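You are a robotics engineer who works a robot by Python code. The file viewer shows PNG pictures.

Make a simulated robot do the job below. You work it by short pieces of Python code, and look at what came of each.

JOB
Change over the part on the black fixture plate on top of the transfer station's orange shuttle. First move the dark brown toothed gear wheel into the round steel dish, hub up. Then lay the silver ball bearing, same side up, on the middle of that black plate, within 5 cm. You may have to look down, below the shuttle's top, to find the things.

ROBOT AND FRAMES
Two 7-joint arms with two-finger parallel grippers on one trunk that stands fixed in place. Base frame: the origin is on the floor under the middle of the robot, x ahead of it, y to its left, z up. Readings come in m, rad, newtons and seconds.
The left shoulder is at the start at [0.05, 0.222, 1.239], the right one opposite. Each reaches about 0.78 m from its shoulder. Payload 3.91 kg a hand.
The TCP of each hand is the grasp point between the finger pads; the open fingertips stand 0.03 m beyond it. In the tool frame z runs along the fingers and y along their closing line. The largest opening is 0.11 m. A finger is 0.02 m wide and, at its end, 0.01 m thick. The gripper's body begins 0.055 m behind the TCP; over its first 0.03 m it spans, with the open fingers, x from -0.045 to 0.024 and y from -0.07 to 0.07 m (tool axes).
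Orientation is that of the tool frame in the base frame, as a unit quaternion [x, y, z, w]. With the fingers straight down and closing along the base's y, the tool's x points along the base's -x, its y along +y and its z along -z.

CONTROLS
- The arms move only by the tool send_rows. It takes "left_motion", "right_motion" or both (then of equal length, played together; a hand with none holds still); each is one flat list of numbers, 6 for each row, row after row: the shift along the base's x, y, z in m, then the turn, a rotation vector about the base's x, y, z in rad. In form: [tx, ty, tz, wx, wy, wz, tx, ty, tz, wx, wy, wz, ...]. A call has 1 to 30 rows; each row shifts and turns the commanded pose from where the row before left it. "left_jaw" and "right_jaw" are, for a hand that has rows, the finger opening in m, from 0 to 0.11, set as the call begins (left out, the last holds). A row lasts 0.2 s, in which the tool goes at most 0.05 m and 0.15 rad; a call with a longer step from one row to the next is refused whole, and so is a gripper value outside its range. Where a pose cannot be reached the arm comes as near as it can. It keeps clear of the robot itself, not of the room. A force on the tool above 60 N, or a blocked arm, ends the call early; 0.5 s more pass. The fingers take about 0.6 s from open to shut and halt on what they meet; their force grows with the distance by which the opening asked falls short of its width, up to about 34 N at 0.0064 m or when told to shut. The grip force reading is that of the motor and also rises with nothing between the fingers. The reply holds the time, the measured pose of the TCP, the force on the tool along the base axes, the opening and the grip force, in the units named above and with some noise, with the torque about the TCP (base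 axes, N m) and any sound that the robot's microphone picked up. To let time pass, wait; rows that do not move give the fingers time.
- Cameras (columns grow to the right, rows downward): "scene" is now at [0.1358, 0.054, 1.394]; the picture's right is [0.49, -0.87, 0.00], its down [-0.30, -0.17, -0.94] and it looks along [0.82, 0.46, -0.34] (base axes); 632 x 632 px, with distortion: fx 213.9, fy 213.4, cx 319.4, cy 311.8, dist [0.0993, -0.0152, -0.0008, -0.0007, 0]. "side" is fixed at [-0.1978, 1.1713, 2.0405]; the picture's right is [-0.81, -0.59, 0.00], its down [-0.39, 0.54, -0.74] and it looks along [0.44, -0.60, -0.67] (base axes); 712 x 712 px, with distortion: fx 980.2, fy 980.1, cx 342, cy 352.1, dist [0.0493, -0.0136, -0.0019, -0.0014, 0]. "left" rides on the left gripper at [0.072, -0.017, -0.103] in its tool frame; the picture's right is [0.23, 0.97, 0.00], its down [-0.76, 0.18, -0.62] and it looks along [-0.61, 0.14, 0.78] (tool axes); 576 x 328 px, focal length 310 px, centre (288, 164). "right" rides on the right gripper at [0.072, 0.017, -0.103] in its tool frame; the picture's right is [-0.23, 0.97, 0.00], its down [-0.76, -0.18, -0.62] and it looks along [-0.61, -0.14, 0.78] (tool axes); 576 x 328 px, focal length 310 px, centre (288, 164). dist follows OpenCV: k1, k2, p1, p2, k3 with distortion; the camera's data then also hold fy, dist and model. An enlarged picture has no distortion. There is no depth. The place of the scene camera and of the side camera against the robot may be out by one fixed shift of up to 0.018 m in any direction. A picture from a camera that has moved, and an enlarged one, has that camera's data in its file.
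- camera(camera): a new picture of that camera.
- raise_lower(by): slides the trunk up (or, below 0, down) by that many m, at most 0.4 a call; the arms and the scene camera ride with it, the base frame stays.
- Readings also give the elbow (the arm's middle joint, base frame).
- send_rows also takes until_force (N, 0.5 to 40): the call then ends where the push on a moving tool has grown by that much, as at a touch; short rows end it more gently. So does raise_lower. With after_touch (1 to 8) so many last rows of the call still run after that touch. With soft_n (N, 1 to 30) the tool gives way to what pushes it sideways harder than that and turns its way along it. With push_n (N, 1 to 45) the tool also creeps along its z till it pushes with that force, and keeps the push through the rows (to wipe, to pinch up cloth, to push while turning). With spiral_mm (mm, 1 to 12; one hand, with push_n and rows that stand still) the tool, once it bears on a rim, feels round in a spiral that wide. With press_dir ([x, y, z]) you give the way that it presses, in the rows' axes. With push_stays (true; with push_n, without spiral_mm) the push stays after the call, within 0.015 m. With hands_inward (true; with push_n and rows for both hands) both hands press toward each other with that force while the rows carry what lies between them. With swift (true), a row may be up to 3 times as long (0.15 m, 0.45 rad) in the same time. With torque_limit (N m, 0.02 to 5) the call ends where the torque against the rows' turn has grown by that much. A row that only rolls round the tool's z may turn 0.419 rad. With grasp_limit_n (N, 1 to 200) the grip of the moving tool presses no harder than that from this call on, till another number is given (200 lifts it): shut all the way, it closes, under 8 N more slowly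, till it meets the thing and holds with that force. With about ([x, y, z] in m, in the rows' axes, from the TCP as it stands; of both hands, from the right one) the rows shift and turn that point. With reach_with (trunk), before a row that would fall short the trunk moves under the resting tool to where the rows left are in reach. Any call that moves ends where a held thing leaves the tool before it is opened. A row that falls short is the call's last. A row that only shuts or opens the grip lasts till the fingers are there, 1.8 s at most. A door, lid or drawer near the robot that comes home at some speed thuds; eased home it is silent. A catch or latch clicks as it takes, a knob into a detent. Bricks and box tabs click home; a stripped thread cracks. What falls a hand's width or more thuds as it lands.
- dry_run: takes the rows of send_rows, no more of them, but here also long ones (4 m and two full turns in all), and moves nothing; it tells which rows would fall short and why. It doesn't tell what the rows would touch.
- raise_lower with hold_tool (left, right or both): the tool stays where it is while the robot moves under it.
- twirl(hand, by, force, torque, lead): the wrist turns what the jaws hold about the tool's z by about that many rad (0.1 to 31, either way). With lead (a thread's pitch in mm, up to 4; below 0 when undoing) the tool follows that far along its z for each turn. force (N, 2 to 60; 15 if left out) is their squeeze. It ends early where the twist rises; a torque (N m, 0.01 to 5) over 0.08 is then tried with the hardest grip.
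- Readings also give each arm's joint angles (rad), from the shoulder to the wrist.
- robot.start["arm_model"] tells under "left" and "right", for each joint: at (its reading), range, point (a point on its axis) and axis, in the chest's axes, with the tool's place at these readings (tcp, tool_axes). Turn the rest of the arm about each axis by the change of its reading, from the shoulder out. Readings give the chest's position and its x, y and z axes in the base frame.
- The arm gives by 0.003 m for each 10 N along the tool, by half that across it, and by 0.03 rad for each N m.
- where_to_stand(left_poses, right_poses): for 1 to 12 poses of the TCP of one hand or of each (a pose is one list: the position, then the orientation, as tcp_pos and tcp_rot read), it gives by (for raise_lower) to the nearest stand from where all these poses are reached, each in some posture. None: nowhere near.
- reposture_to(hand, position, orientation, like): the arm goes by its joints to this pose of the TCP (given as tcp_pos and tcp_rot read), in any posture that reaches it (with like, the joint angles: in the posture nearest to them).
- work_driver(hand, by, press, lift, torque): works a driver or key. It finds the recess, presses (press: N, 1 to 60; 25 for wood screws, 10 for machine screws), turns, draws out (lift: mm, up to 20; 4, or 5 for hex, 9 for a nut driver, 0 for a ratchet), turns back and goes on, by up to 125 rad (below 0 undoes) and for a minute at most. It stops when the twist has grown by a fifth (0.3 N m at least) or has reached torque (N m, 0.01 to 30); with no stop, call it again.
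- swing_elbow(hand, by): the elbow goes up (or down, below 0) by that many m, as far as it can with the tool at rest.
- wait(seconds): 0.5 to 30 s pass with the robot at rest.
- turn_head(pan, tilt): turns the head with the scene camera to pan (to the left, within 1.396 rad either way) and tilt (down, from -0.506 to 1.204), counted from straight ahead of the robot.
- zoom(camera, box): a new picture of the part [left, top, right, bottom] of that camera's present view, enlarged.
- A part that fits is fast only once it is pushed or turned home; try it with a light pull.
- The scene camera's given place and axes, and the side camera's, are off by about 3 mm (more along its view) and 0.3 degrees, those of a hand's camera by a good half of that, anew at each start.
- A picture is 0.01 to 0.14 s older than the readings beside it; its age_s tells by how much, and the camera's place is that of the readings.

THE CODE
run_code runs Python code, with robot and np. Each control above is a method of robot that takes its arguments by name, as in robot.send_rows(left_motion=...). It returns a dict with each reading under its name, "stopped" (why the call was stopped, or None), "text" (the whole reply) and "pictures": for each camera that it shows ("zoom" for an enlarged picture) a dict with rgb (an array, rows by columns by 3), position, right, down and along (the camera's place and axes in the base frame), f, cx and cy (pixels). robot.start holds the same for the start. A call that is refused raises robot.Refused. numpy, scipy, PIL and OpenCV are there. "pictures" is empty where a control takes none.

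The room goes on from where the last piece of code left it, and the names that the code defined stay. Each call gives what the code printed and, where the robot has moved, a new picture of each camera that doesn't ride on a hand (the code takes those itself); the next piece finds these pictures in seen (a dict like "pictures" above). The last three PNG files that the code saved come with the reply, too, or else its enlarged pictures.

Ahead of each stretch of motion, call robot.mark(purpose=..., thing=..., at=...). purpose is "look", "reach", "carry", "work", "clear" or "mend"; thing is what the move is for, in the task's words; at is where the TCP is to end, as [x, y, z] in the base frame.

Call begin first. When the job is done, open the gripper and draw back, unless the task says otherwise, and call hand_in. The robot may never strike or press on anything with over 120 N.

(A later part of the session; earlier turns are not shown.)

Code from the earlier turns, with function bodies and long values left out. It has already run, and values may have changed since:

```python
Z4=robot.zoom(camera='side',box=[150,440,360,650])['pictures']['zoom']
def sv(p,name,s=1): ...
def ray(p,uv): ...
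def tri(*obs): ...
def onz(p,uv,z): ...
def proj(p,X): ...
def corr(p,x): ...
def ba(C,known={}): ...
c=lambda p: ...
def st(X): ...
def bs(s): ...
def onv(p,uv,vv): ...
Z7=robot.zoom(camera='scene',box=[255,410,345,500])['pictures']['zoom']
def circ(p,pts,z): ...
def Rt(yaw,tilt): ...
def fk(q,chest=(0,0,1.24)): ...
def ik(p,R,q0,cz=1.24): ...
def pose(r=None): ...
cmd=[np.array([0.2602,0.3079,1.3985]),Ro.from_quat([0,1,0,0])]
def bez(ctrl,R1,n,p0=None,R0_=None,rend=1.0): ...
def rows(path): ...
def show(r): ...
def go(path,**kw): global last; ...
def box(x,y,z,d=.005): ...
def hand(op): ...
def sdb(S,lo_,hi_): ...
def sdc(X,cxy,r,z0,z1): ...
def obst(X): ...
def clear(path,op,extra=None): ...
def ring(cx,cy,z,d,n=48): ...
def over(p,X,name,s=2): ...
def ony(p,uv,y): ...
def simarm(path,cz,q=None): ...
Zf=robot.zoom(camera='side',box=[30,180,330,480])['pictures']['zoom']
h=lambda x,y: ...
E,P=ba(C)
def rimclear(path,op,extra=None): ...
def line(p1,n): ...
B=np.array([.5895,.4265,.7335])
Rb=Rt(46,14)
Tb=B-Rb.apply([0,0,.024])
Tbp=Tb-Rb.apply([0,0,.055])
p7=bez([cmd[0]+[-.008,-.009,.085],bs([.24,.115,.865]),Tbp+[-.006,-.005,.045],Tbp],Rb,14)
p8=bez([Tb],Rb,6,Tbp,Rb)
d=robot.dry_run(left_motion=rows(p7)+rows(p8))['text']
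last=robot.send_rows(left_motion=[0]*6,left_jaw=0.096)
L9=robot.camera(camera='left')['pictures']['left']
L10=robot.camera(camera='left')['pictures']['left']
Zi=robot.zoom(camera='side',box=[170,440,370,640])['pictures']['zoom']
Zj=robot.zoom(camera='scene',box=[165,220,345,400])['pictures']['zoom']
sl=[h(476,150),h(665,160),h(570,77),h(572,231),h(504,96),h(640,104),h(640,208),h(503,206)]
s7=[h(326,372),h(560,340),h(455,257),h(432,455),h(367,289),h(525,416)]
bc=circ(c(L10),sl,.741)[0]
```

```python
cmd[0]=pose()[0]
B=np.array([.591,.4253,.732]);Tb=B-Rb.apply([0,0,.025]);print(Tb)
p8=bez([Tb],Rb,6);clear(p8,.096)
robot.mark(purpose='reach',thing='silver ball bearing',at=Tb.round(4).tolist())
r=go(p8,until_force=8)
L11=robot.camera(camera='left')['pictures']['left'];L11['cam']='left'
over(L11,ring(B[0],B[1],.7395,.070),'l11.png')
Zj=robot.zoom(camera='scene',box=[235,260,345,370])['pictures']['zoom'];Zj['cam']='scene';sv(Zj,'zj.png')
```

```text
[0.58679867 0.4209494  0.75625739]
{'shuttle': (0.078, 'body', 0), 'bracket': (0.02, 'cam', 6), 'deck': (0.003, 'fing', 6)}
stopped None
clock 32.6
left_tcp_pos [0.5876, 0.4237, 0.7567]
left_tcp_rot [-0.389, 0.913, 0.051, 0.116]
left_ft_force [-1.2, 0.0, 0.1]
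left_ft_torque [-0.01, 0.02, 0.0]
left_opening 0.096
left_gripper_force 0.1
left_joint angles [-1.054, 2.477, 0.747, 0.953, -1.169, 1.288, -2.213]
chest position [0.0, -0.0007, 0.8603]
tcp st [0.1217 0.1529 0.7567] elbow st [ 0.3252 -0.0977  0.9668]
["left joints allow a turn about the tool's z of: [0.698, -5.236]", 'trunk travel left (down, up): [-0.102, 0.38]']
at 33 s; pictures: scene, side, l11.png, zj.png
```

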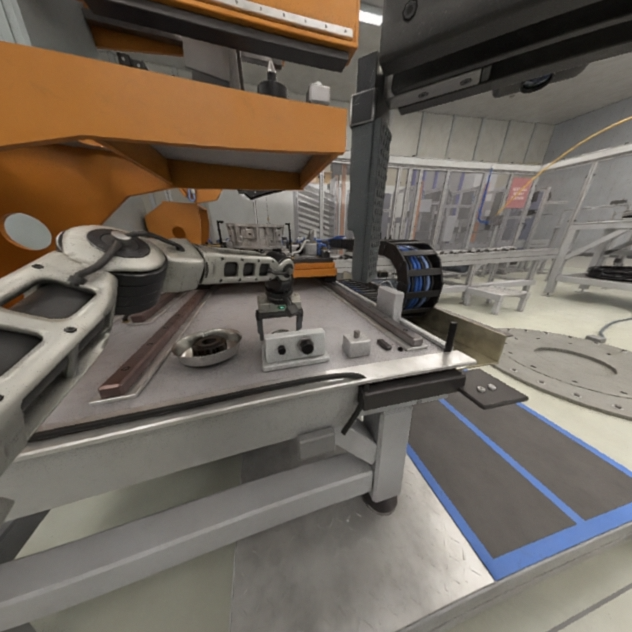

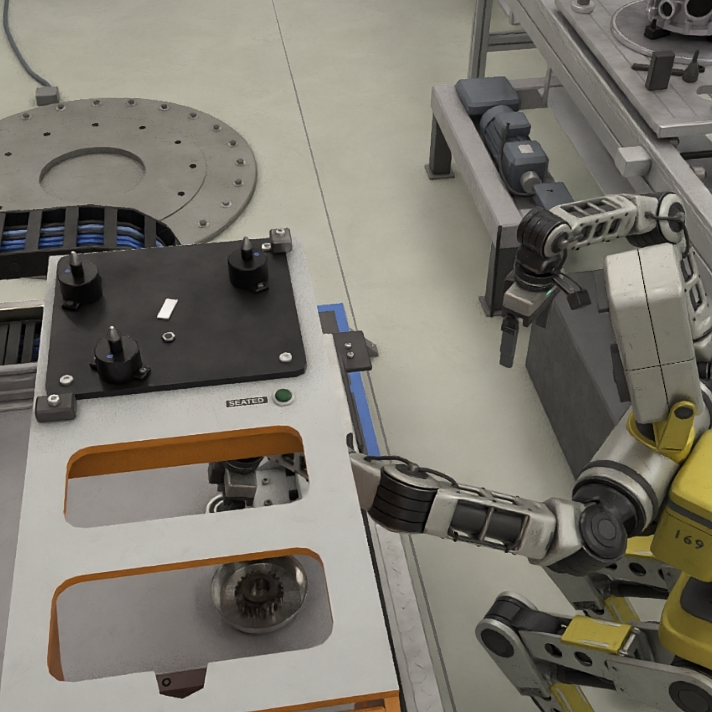

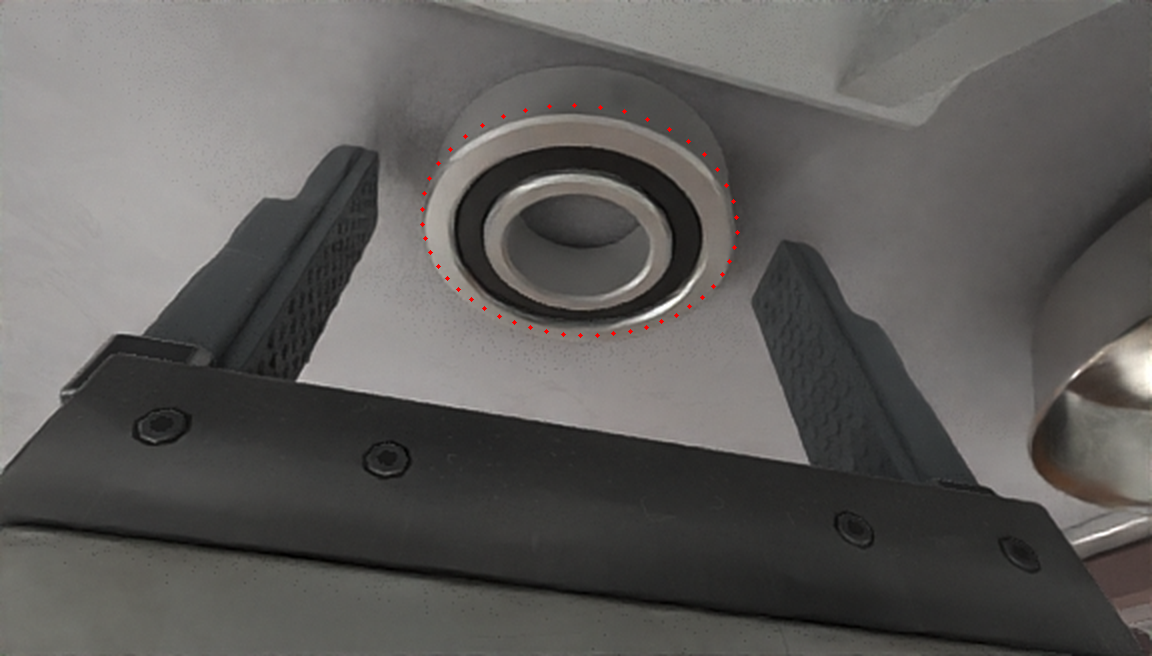

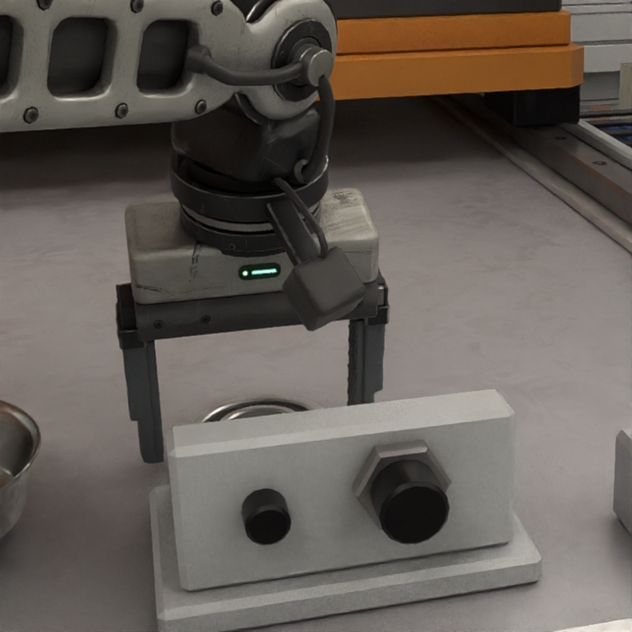

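```python
last=robot.send_rows(left_motion=[0]*6,left_jaw=0.0);show(last)
Tgb=pose();cmd[0]=Tgb[0]
L12=robot.camera(camera='left')['pictures']['left'];L12['cam']='left'
over(L12,ring(B[0],B[1],.7395,.070),'l12.png')
bl=Tgb[1].inv().apply(np.vstack([ring(B[0],B[1]+.001,z,.071,24) for z in (.7225,.741)])-Tgb[0])
Tout=bs([.235,-.12,.925])
p9=bez([cmd[0]+[0,0,.085],bs([.22,.16,.86]),bs([.235,.03,.83]),bs([.235,-.09,.82]),Tout],Rb,17)
print(np.array([st(x) for x in p9[0]]));clear(p9,.07,bl);rimclear(p9,.07,bl);simarm(p9,.86)
print(robot.dry_run(left_motion=rows(p9))['text'])
zp=1.2095
ed={'near':[h(1213,350),h(1305,860)],'far':[h(132,400),h(77,985)],'end':[h(260,351),h(1120,274)],'left':[h(230,1015),h(1250,907)]}
for k,x in ed.items(): print(k,[st(onz(c(Zf),q,zp)) for q in x])
print('tag',[st(onz(c(Zf),h(*q),1.2112)) for q in [(647,561),(698,565),(653,659),(600,654)]])
```

```text
stopped None
clock 33.5
left_tcp_pos [0.5878, 0.4237, 0.7569]
left_tcp_rot [-0.389, 0.913, 0.05, 0.113]
left_ft_force [0.7, -0.1, 0.1]
left_ft_torque [0.06, 0.04, 0.0]
left_opening 0.0717
left_gripper_force 34.0
left_joint angles [-1.059, 2.48, 0.75, 0.941, -1.162, 1.297, -2.222]
chest position [0.0, -0.0007, 0.8603]
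tcp st [0.1216 0.1531 0.7569] elbow st [ 0.327  -0.0955  0.967 ]
["left joints allow a turn about the tool's z of: [0.698, -5.236]", 'trunk travel left (down, up): [-0.102, 0.38]']
[[ 0.1216  0.1531  0.7569]
 [ 0.122   0.1531  0.7648]
 [ 0.1243  0.1531  0.7784]
 [ 0.1313  0.1522  0.7959]
 [ 0.145   0.148   0.8139]
 [ 0.1643  0.1366  0.8282]
 [ 0.1841  0.1165  0.8361]
 [ 0.2004  0.0899  0.8394]
 [ 0.2128  0.0598  0.8407]
 [ 0.2216  0.0281  0.8419]
 [ 0.2276 -0.0039  0.8445]
 [ 0.2314 -0.0346  0.85  ]
 [ 0.2336 -0.0624  0.8593]
 [ 0.2346 -0.0854  0.8728]
 [ 0.2349 -0.1019  0.8889]
 [ 0.235  -0.1121  0.9048]
 [ 0.235  -0.1176  0.9175]
 [ 0.235  -0.12    0.925 ]]
{'shuttle': (0.044, 'body', 9), 'bracket': (0.01, 'load', 2), 'deck': (0.0, 'load', 0)}
rim [0.052, 0.052, 0.051, 0.05, 0.041, 0.037, 0.039, 0.042, 0.043, 0.045, 0.054, 0.074, 0.099, 0.124, 0.146, 0.164, 0.176, 0.183]
0 [-1.06  2.47  0.75  0.95 -1.16  1.29 -2.22] 0.0 elbow [ 0.3253 -0.0947  0.966 ] wrist [0.1204 0.1071 0.9413]
3 [-0.99  2.47  0.76  0.93 -1.15  1.37 -2.26] 0.0 elbow [ 0.3319 -0.1001  0.9805] wrist [0.13   0.1062 0.9802]
6 [-0.73  2.29  0.7   1.23 -1.23  1.45 -2.17] 0.0 elbow [ 0.4031 -0.1152  1.0036] wrist [0.1828 0.0705 1.0205]
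9 [-0.43  2.07  0.64  1.72 -1.33  1.57 -1.92] 0.0 elbow [ 0.4811 -0.1375  0.9937] wrist [ 0.2204 -0.0179  1.0262]
12 [-0.23  2.    0.67  2.03 -1.25  1.71 -1.68] 0.0 elbow [ 0.5119 -0.1532  0.9874] wrist [ 0.2323 -0.1083  1.0437]
15 [-0.13  2.07  0.76  2.06 -1.08  1.8  -1.59] 0.0 elbow [ 0.5117 -0.1694  1.0121] wrist [ 0.2337 -0.1581  1.0892]
17 [-0.11  2.11  0.79  2.02 -1.03  1.83 -1.59] 0.0 elbow [ 0.5089 -0.1756  1.0227] wrist [ 0.2338 -0.166   1.1094]
every row is in reach
near [array([0.0558, 0.0344, 1.2095]), array([0.286 , 0.0329, 1.2095])]
far [array([0.0362, 0.3546, 1.2095]), array([0.2895, 0.3507, 1.2095])]
end [array([0.0166, 0.3183, 1.2095]), array([0.0126, 0.0587, 1.2095])]
left [array([0.3061, 0.3111, 1.2095]), array([0.3022, 0.0492, 1.2095])]
tag [array([0.1365, 0.2038, 1.2112]), array([0.1404, 0.1896, 1.2112]), array([0.1806, 0.2026, 1.2112]), array([0.1763, 0.2172, 1.2112])]
at 34 s; pictures: scene, side, l12.png
```

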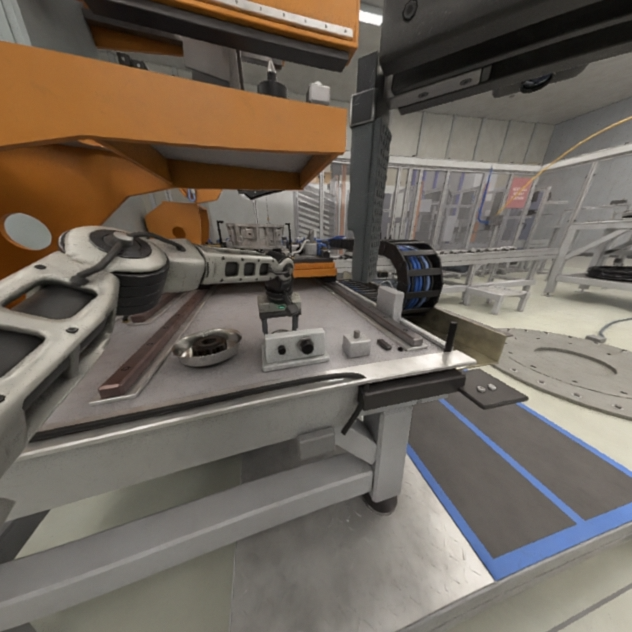

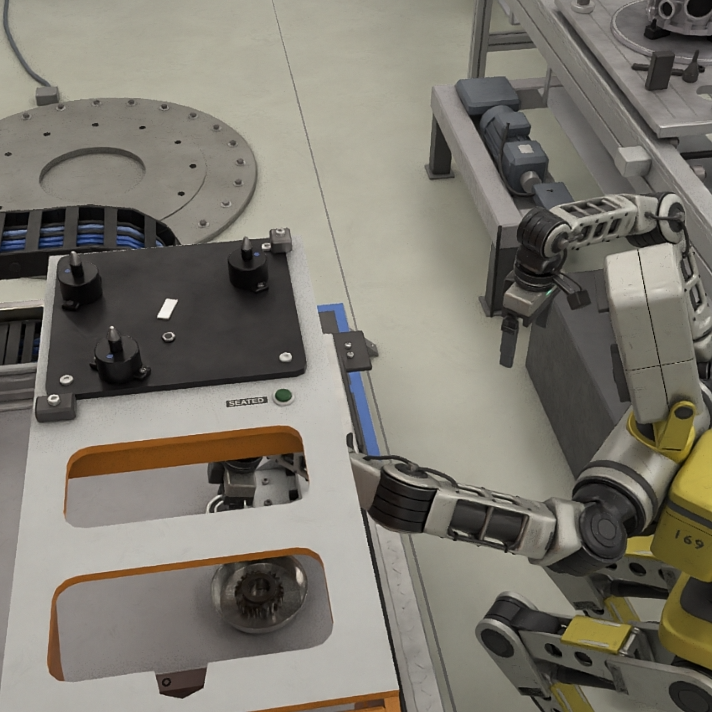

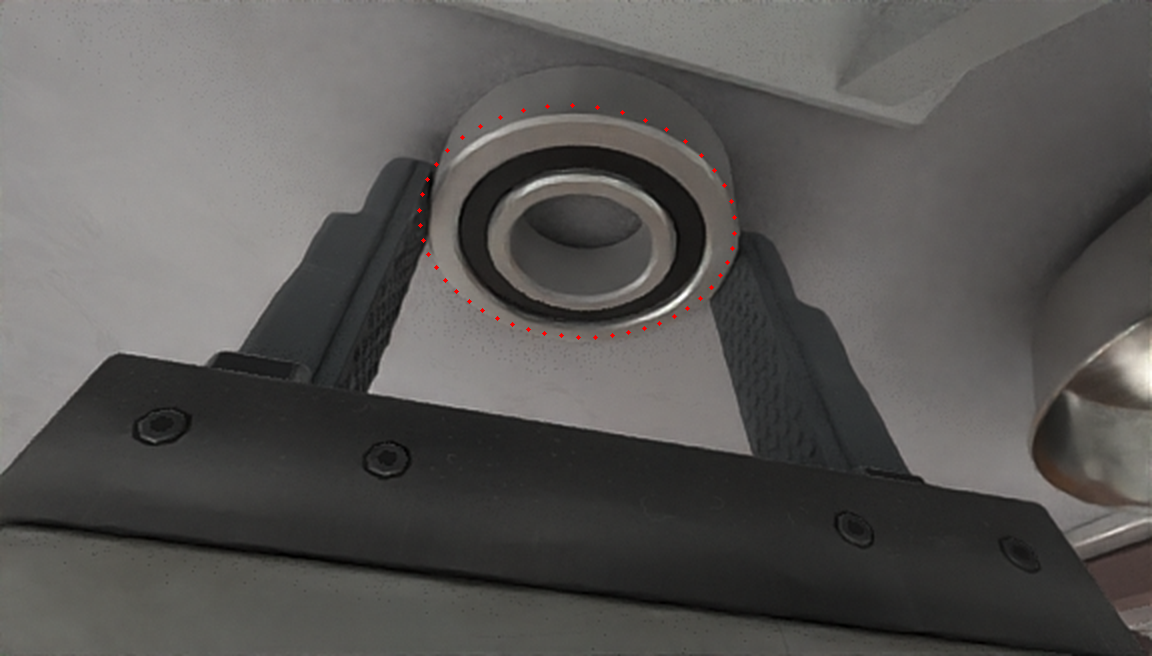

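```python
mid=bs([.159,.193,1.2095]);Bp=bs([.169,.160,1.2095])
off=Tgb[0]-np.array([.5915,.4278,.7225]);Tp=Bp+off;print('mid',mid,'Tp',Tp,np.linalg.norm(Bp-mid))
robot.mark(purpose='carry',thing='silver ball bearing onto the middle of the black plate',at=Tp.round(4).tolist())
r=go(p9)
s_=st(r['left_tcp_pos']);e_=st(r['left_elbow'])
if not r['stopped'] and r['left_opening']>.069 and s_[1]<-.105 and e_[1]<-.12:
    last=robot.raise_lower(by=0.378);show(last);cmd[0]=pose()[0]
L13=robot.camera(camera='left')['pictures']['left'];L13['cam']='left';sv(L13,'l13.png',2)
```

```text
mid [0.59013547 0.47834808 1.2095    ] Tp [0.55586838 0.45829024 1.2439    ] 0.034481879299133315
stopped None
clock 37.3
left_tcp_pos [0.3132, 0.3125, 0.9267]
left_tcp_rot [-0.389, 0.913, 0.048, 0.113]
left_ft_force [0.5, -0.6, -2.5]
left_ft_torque [-0.03, 0.0, -0.02]
left_opening 0.0717
left_gripper_force 34.1
left_joint angles [-0.103, 2.124, 0.778, 2.014, -1.023, 1.822, -1.593]
chest position [0.0001, -0.0007, 0.8598]
tcp st [ 0.2344 -0.1209  0.9267] elbow st [ 0.5108 -0.1758  1.0262]
["left joints allow a turn about the tool's z of: [1.396, -4.887]", 'trunk travel left (down, up): [-0.102, 0.38]']
stopped None
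clock 42.4
left_tcp_pos [0.3148, 0.313, 1.3017]
left_tcp_rot [-0.389, 0.913, 0.048, 0.112]
left_ft_force [0.1, 0.4, -3.8]
left_ft_torque [-0.02, 0.01, 0.0]
left_opening 0.0717
left_gripper_force 33.7
left_joint angles [-0.11, 2.119, 0.787, 2.016, -1.028, 1.826, -1.59]
chest position [-0.001, 0.0005, 1.2373]
tcp st [ 0.2336 -0.1194  1.3017] elbow st [ 0.5101 -0.1767  1.4035]
['trunk travel left (down, up): [-0.48, 0.002]']
at 42 s; pictures: scene, side, l13.png
```

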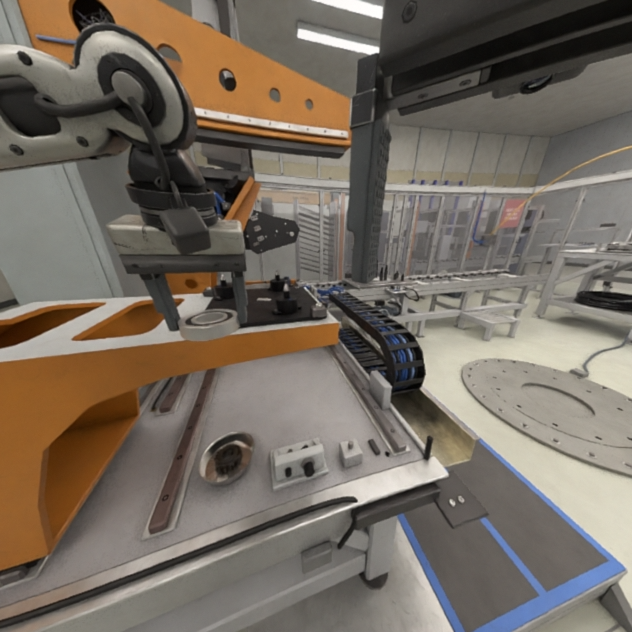

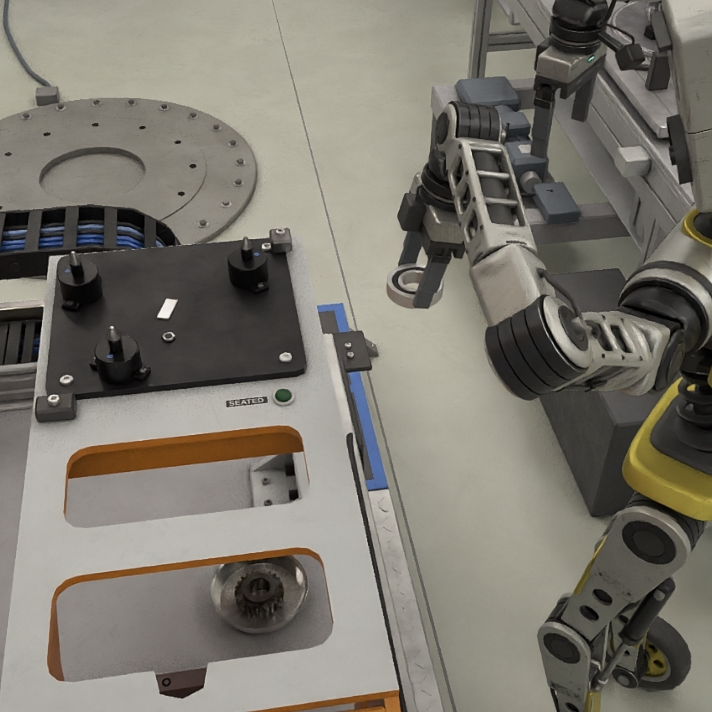

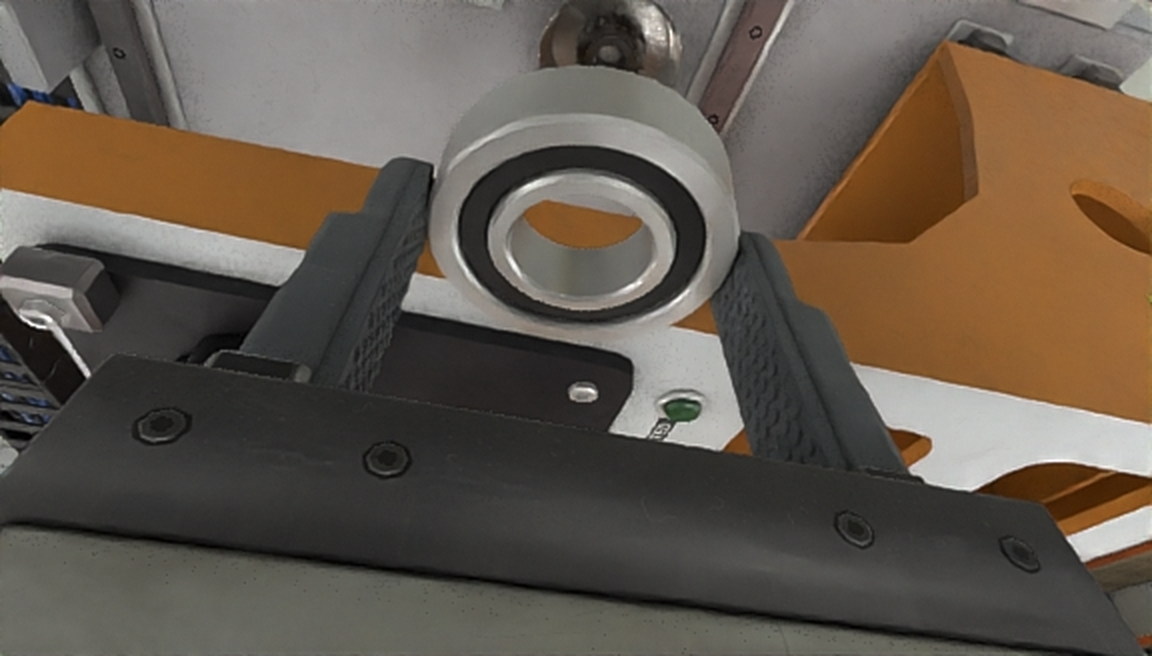

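```python
p10=bez([bs([.225,.08,1.32]),Tp+[-.006,.004,.075],Tp+[0,0,.012]],Rb,14)
print(np.array([st(x) for x in p10[0]]));clear(p10,.072,bl)
H=np.vstack(list(hand(.072).values())+[bl]);m=min(obst(R.apply(H)+p)['pinN'] for p,R in zip(*p10))
d=robot.dry_run(left_motion=rows(p10))['text'];print(d,m)
if d.startswith('every row') and m>.018:
    robot.mark(purpose='carry',thing='silver ball bearing onto the middle of the black plate',at=Tp.round(4).tolist())
    r=go(p10)
    L14=robot.camera(camera='left')['pictures']['left'];L14['cam']='left'
    over(L14,np.vstack([ring(Bp[0],Bp[1],1.2095+.018+pose()[0][2]-Tp[2],.072),[P[n] for n in ('nut','tagA','tagB')]]),'l14.png')
    Zk=robot.zoom(camera='side',box=[120,220,280,380])['pictures']['zoom'];Zk['cam']='side'
    over(Zk,np.vstack([ring(Bp[0],Bp[1],1.2095,.072),[mid]]),'zk.png')
```

```text
[[ 0.2336 -0.1194  1.3017]
 [ 0.2333 -0.1113  1.3024]
 [ 0.2325 -0.0967  1.3037]
 [ 0.2311 -0.0767  1.3055]
 [ 0.2289 -0.0524  1.3074]
 [ 0.2257 -0.0249  1.3094]
 [ 0.2213  0.0046  1.311 ]
 [ 0.2155  0.0351  1.3119]
 [ 0.2084  0.0653  1.3115]
 [ 0.1998  0.0939  1.309 ]
 [ 0.1903  0.1192  1.3031]
 [ 0.1807  0.1389  1.2924]
 [ 0.1734  0.1501  1.2775]
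 [ 0.1698  0.1539  1.2639]
 [ 0.1687  0.1545  1.2559]]
{'pinN': (0.014, 'load', 14), 'pinL': (0.063, 'fing', 14), 'pinR': (0.091, 'load', 14), 'shuttle': (0.019, 'load', 14), 'plate': (0.01, 'load', 14)}
every row is in reach 0.01420006648388681
at 42 s; pictures: scene, side
```

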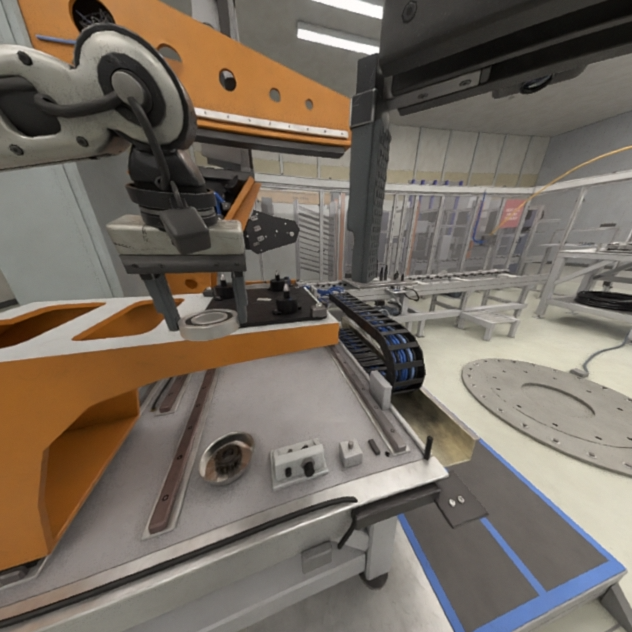

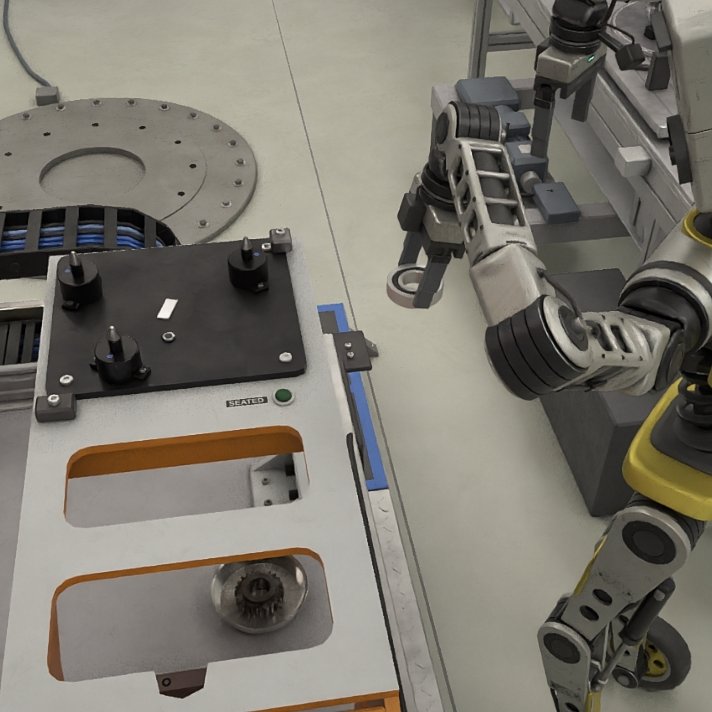

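```python
print([round(obst(R.apply(H)+p)['pinN'],3) for p,R in zip(*p10)])
robot.mark(purpose='carry',thing='silver ball bearing onto the middle of the black plate',at=Tp.round(4).tolist())
r=go(p10)
L14=robot.camera(camera='left')['pictures']['left'];L14['cam']='left'
over(L14,np.vstack([ring(Bp[0],Bp[1],1.2095+.018+pose()[0][2]-Tp[2],.072),[P[n] for n in ('nut','tagA','tagB')]]),'l14.png')
Zk=robot.zoom(camera='side',box=[120,220,280,380])['pictures']['zoom'];Zk['cam']='side'
over(Zk,np.vstack([ring(Bp[0],Bp[1],1.2095,.072),[mid]]),'zk.png')
```

```text
[np.float64(0.17), np.float64(0.164), np.float64(0.152), np.float64(0.137), np.float64(0.119), np.float64(0.1), np.float64(0.08), np.float64(0.061), np.float64(0.048), np.float64(0.037), np.float64(0.032), np.float64(0.031), np.float64(0.026), np.float64(0.016), np.float64(0.014)]
stopped None
clock 46.0
left_tcp_pos [0.5566, 0.4592, 1.2588]
left_tcp_rot [-0.389, 0.913, 0.048, 0.112]
left_ft_force [0.0, -0.8, -4.0]
left_ft_torque [-0.01, -0.02, 0.02]
left_opening 0.0717
left_gripper_force 34.0
left_joint angles [-0.857, 2.478, 0.745, 0.799, -1.129, 1.55, -2.393]
chest position [0.0003, -0.0, 1.2383]
tcp st [0.1688 0.1556 1.2588] elbow st [ 0.3448 -0.1107  1.3867]
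["left joints allow a turn about the tool's z of: [0.524, -5.411]", 'trunk travel left (down, up): [-0.48, 0.002]']
at 46 s; pictures: scene, side, l14.png, zk.png
```

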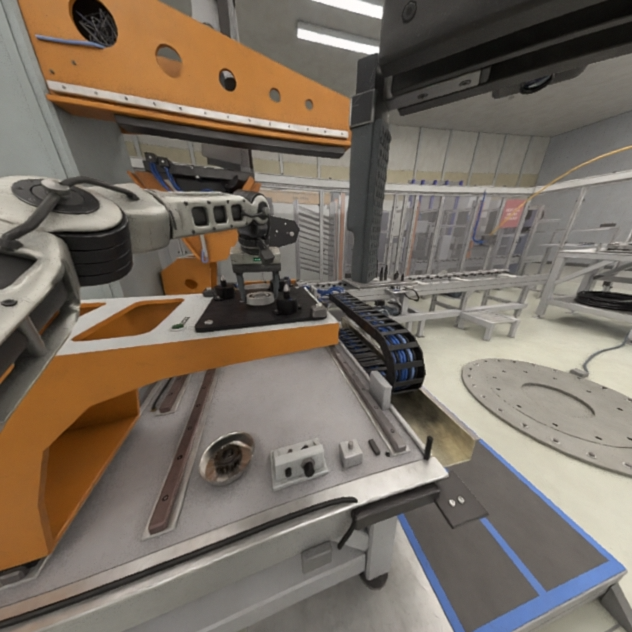

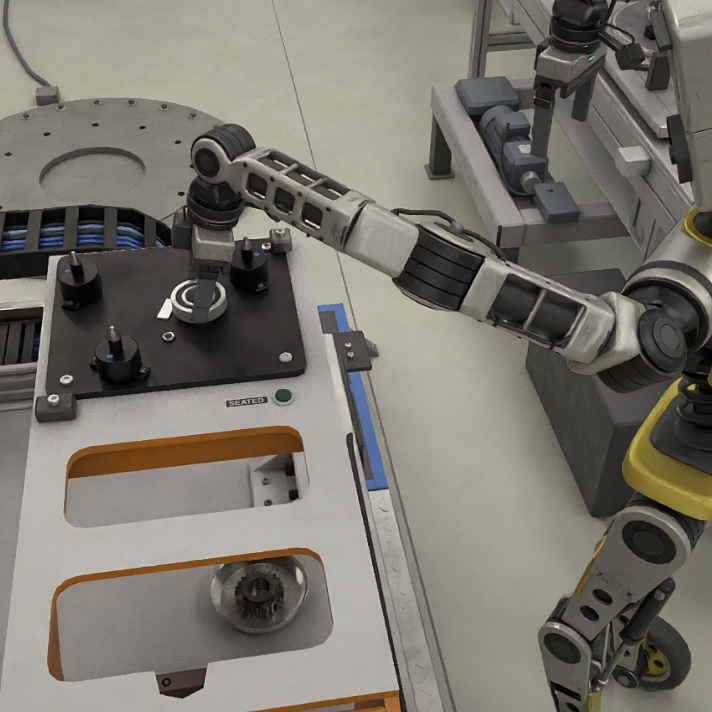

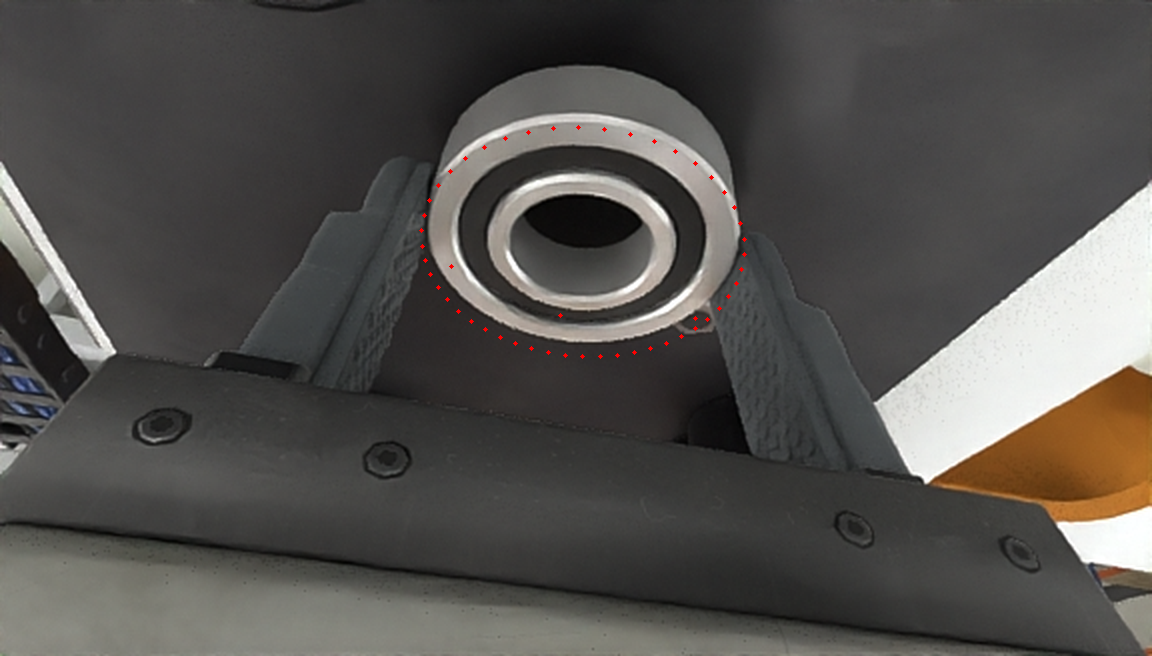

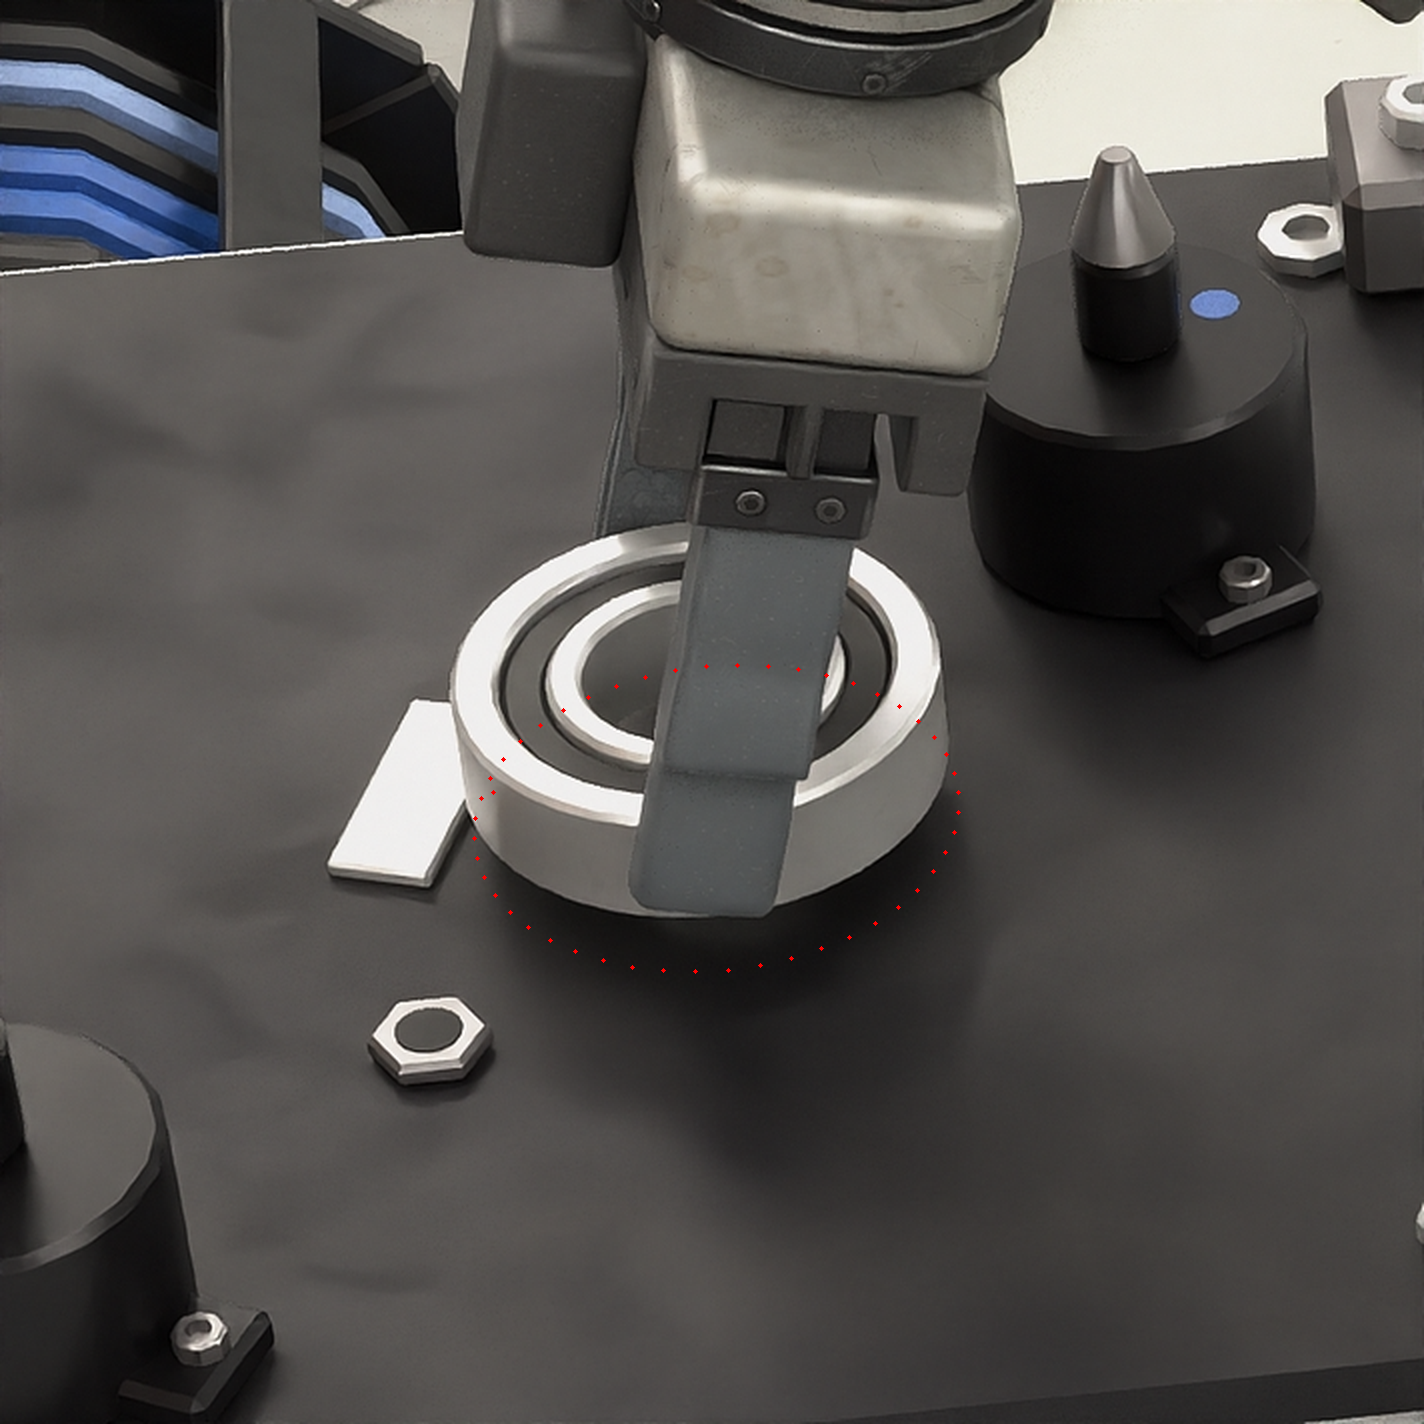

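```python
cmd[0]=pose()[0]
robot.mark(purpose='carry',thing='silver ball bearing onto the middle of the black plate',at=Tp.round(4).tolist())
r=go(line(cmd[0]+[0,0,-.022],11),until_force=4)
L15=robot.camera(camera='left')['pictures']['left'];L15['cam']='left';sv(L15,'l15.png',2)
Zk=robot.zoom(camera='side',box=[120,220,280,380])['pictures']['zoom'];Zk['cam']='side'
over(Zk,np.vstack([ring(Bp[0],Bp[1],1.2095,.072),[mid]]),'zk.png',1)
Zl=robot.zoom(camera='scene',box=[220,255,300,335])['pictures']['zoom'];Zl['cam']='scene';sv(Zl,'zl.png')
```

```text
stopped stopped in row 8 (left hand): the force on the tool changed by as much as was asked; the commanded pose now lies on the row's line, as far along as the tool got
clock 48.2
left_tcp_pos [0.5566, 0.458, 1.2478]
left_tcp_rot [-0.389, 0.913, 0.049, 0.113]
left_ft_force [-1.4, -0.6, -2.3]
left_ft_torque [0.04, -0.01, 0.02]
left_opening 0.0717
left_gripper_force 33.6
left_joint angles [-0.857, 2.463, 0.737, 0.84, -1.133, 1.525, -2.374]
chest position [0.0002, -0.0002, 1.2382]
tcp st [0.1679 0.1548 1.2478] elbow st [ 0.3466 -0.112   1.385 ]
["left joints allow a turn about the tool's z of: [0.524, -5.411]", 'trunk travel left (down, up): [-0.48, 0.002]', "stopped in row 8 (left hand): the force on the tool changed by as much as was asked; the commanded pose now lies on the row's line, as far along as the tool got"]
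at 48 s; pictures: scene, side, l15.png, zk.png, zl.png
```

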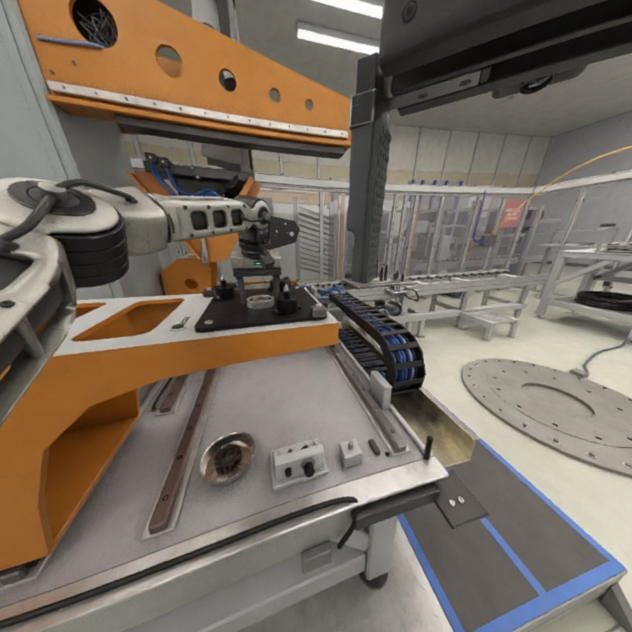

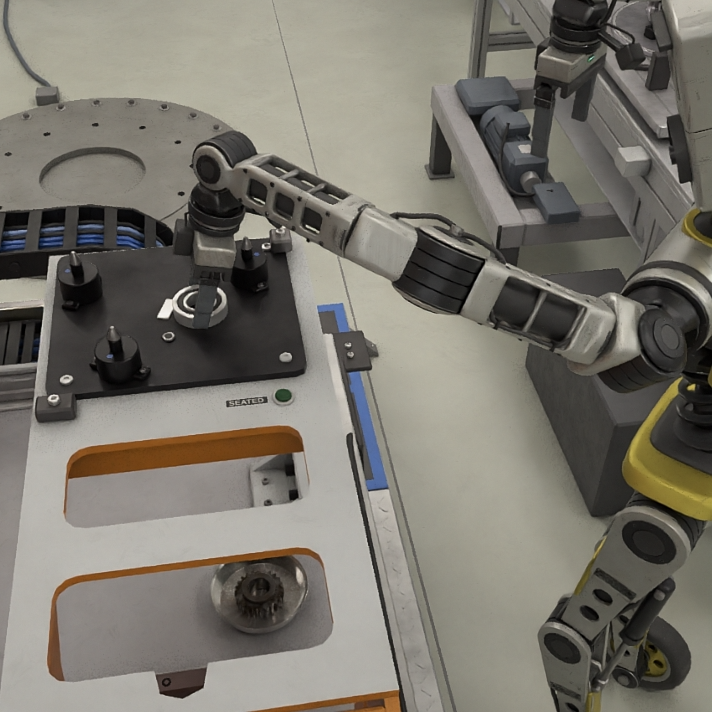

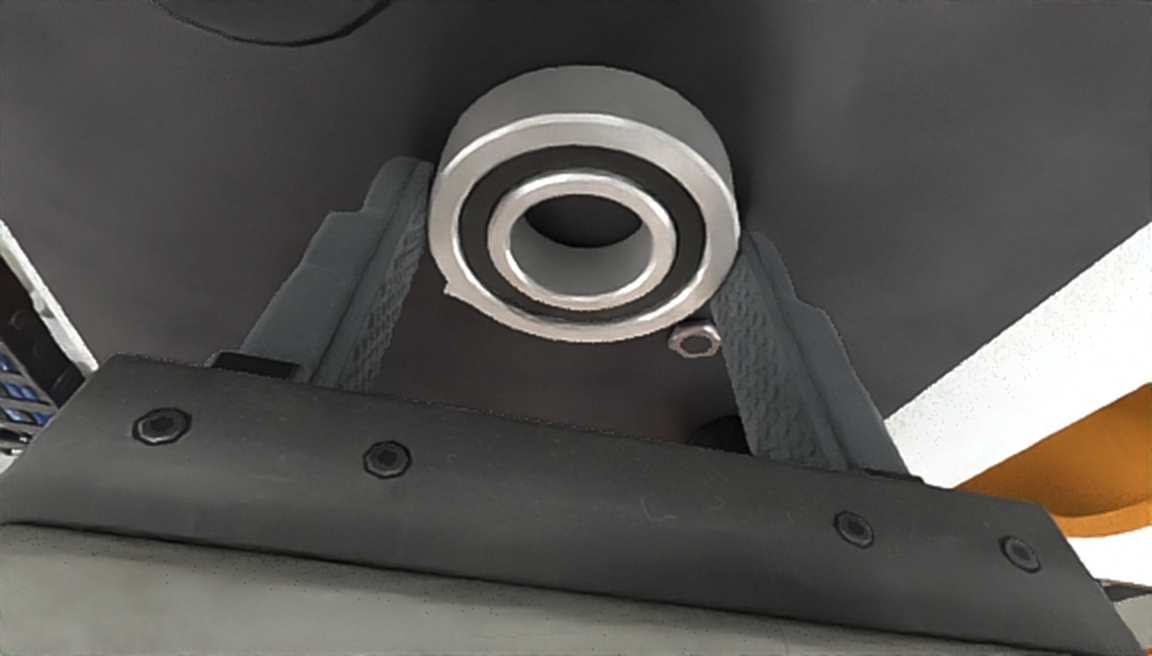

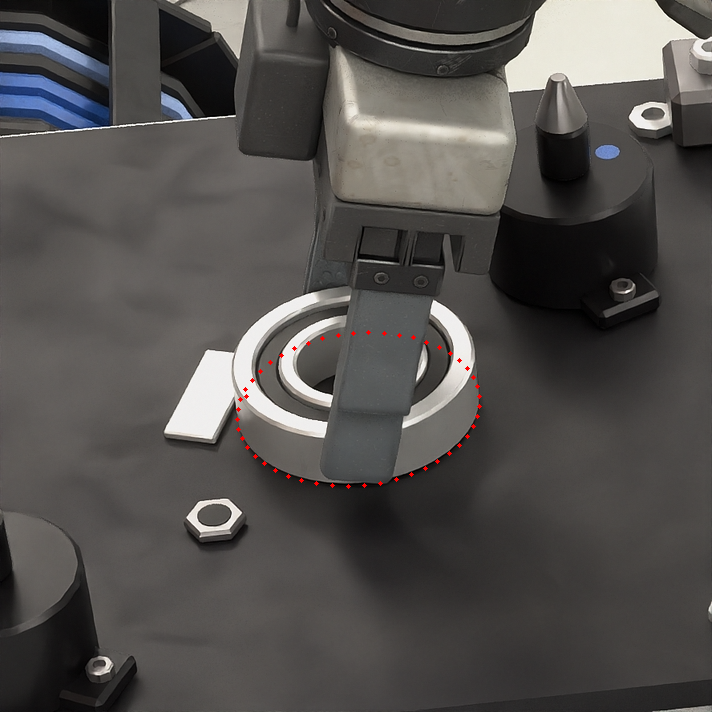

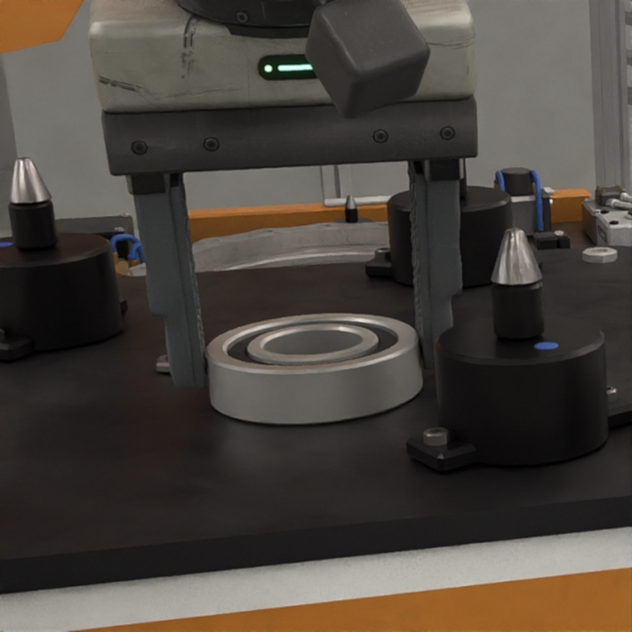

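```python
Tend=bs([.23,-.07,1.38])
p11=bez([cmd[0]+[-.004,-.004,.10],bs([.20,.11,1.385]),Tend],Rb,12)
print(np.array([st(x) for x in p11[0]]));clear(p11,.096)
d=robot.dry_run(left_motion=rows(p11))['text'];print(d)
assert d.startswith('every row')
robot.mark(purpose='clear',thing='silver ball bearing',at=Tend.round(4).tolist())
last=robot.send_rows(left_motion=[0]*6,left_jaw=0.096);show(last)
go(p11)
Zm=robot.zoom(camera='side',box=[30,180,330,480])['pictures']['zoom'];Zm['cam']='side'
over(Zm,np.vstack([ring(mid[0],mid[1],1.2095,.1),[mid]]),'zm.png',2)
Zn=robot.zoom(camera='scene',box=[220,255,300,335])['pictures']['zoom'];Zn['cam']='scene';sv(Zn,'zn.png')
Zo=robot.zoom(camera='scene',box=[180,390,380,510])['pictures']['zoom'];Zo['cam']='scene';sv(Zo,'zo.png')
```

```text
[[ 0.1679  0.1548  1.2478]
 [ 0.168   0.1541  1.2578]
 [ 0.1689  0.1519  1.2763]
 [ 0.1716  0.1464  1.301 ]
 [ 0.1775  0.1336  1.3282]
 [ 0.1867  0.1106  1.3514]
 [ 0.1968  0.0798  1.3664]
 [ 0.2061  0.0462  1.3746]
 [ 0.214   0.0133  1.3785]
 [ 0.2203 -0.0167  1.3801]
 [ 0.2251 -0.0418  1.3804]
 [ 0.2283 -0.0601  1.3802]
 [ 0.23   -0.07    1.38  ]]
{'pinN': (0.019, 'fing', 0), 'pinL': (0.058, 'fing', 0), 'pinR': (0.1, 'fing', 0), 'shuttle': (0.014, 'fing', 0), 'plate': (0.005, 'fing', 0)}
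every row is in reach
stopped None
clock 49.4
left_tcp_pos [0.5566, 0.4577, 1.2462]
left_tcp_rot [-0.389, 0.913, 0.049, 0.113]
left_ft_force [0.3, -0.3, -1.3]
left_ft_torque [0.01, 0.02, 0.01]
left_opening 0.0954
left_gripper_force 0.0
left_joint angles [-0.857, 2.461, 0.735, 0.841, -1.133, 1.522, -2.374]
chest position [0.0, -0.0003, 1.2383]
tcp st [0.1677 0.1546 1.2462] elbow st [ 0.3466 -0.112   1.385 ]
["left joints allow a turn about the tool's z of: [0.524, -5.411]", 'trunk travel left (down, up): [-0.48, 0.002]']
stopped None
clock 52.4
left_tcp_pos [0.3517, 0.3453, 1.379]
left_tcp_rot [-0.386, 0.914, 0.044, 0.116]
left_ft_force [1.0, 0.9, 0.2]
left_ft_torque [0.02, 0.02, -0.04]
left_opening 0.0954
left_gripper_force 0.2
left_joint angles [-0.12, 2.285, 0.747, 1.63, -1.007, 1.892, -1.874]
chest position [-0.0001, -0.0001, 1.2388]
tcp st [ 0.2309 -0.0704  1.379 ] elbow st [ 0.4813 -0.1926  1.4399]
["left joints allow a turn about the tool's z of: [1.047, -5.061]", 'trunk travel left (down, up): [-0.48, 0.002]']
at 52 s; pictures: scene, side, zm.png, zn.png, zo.png
```

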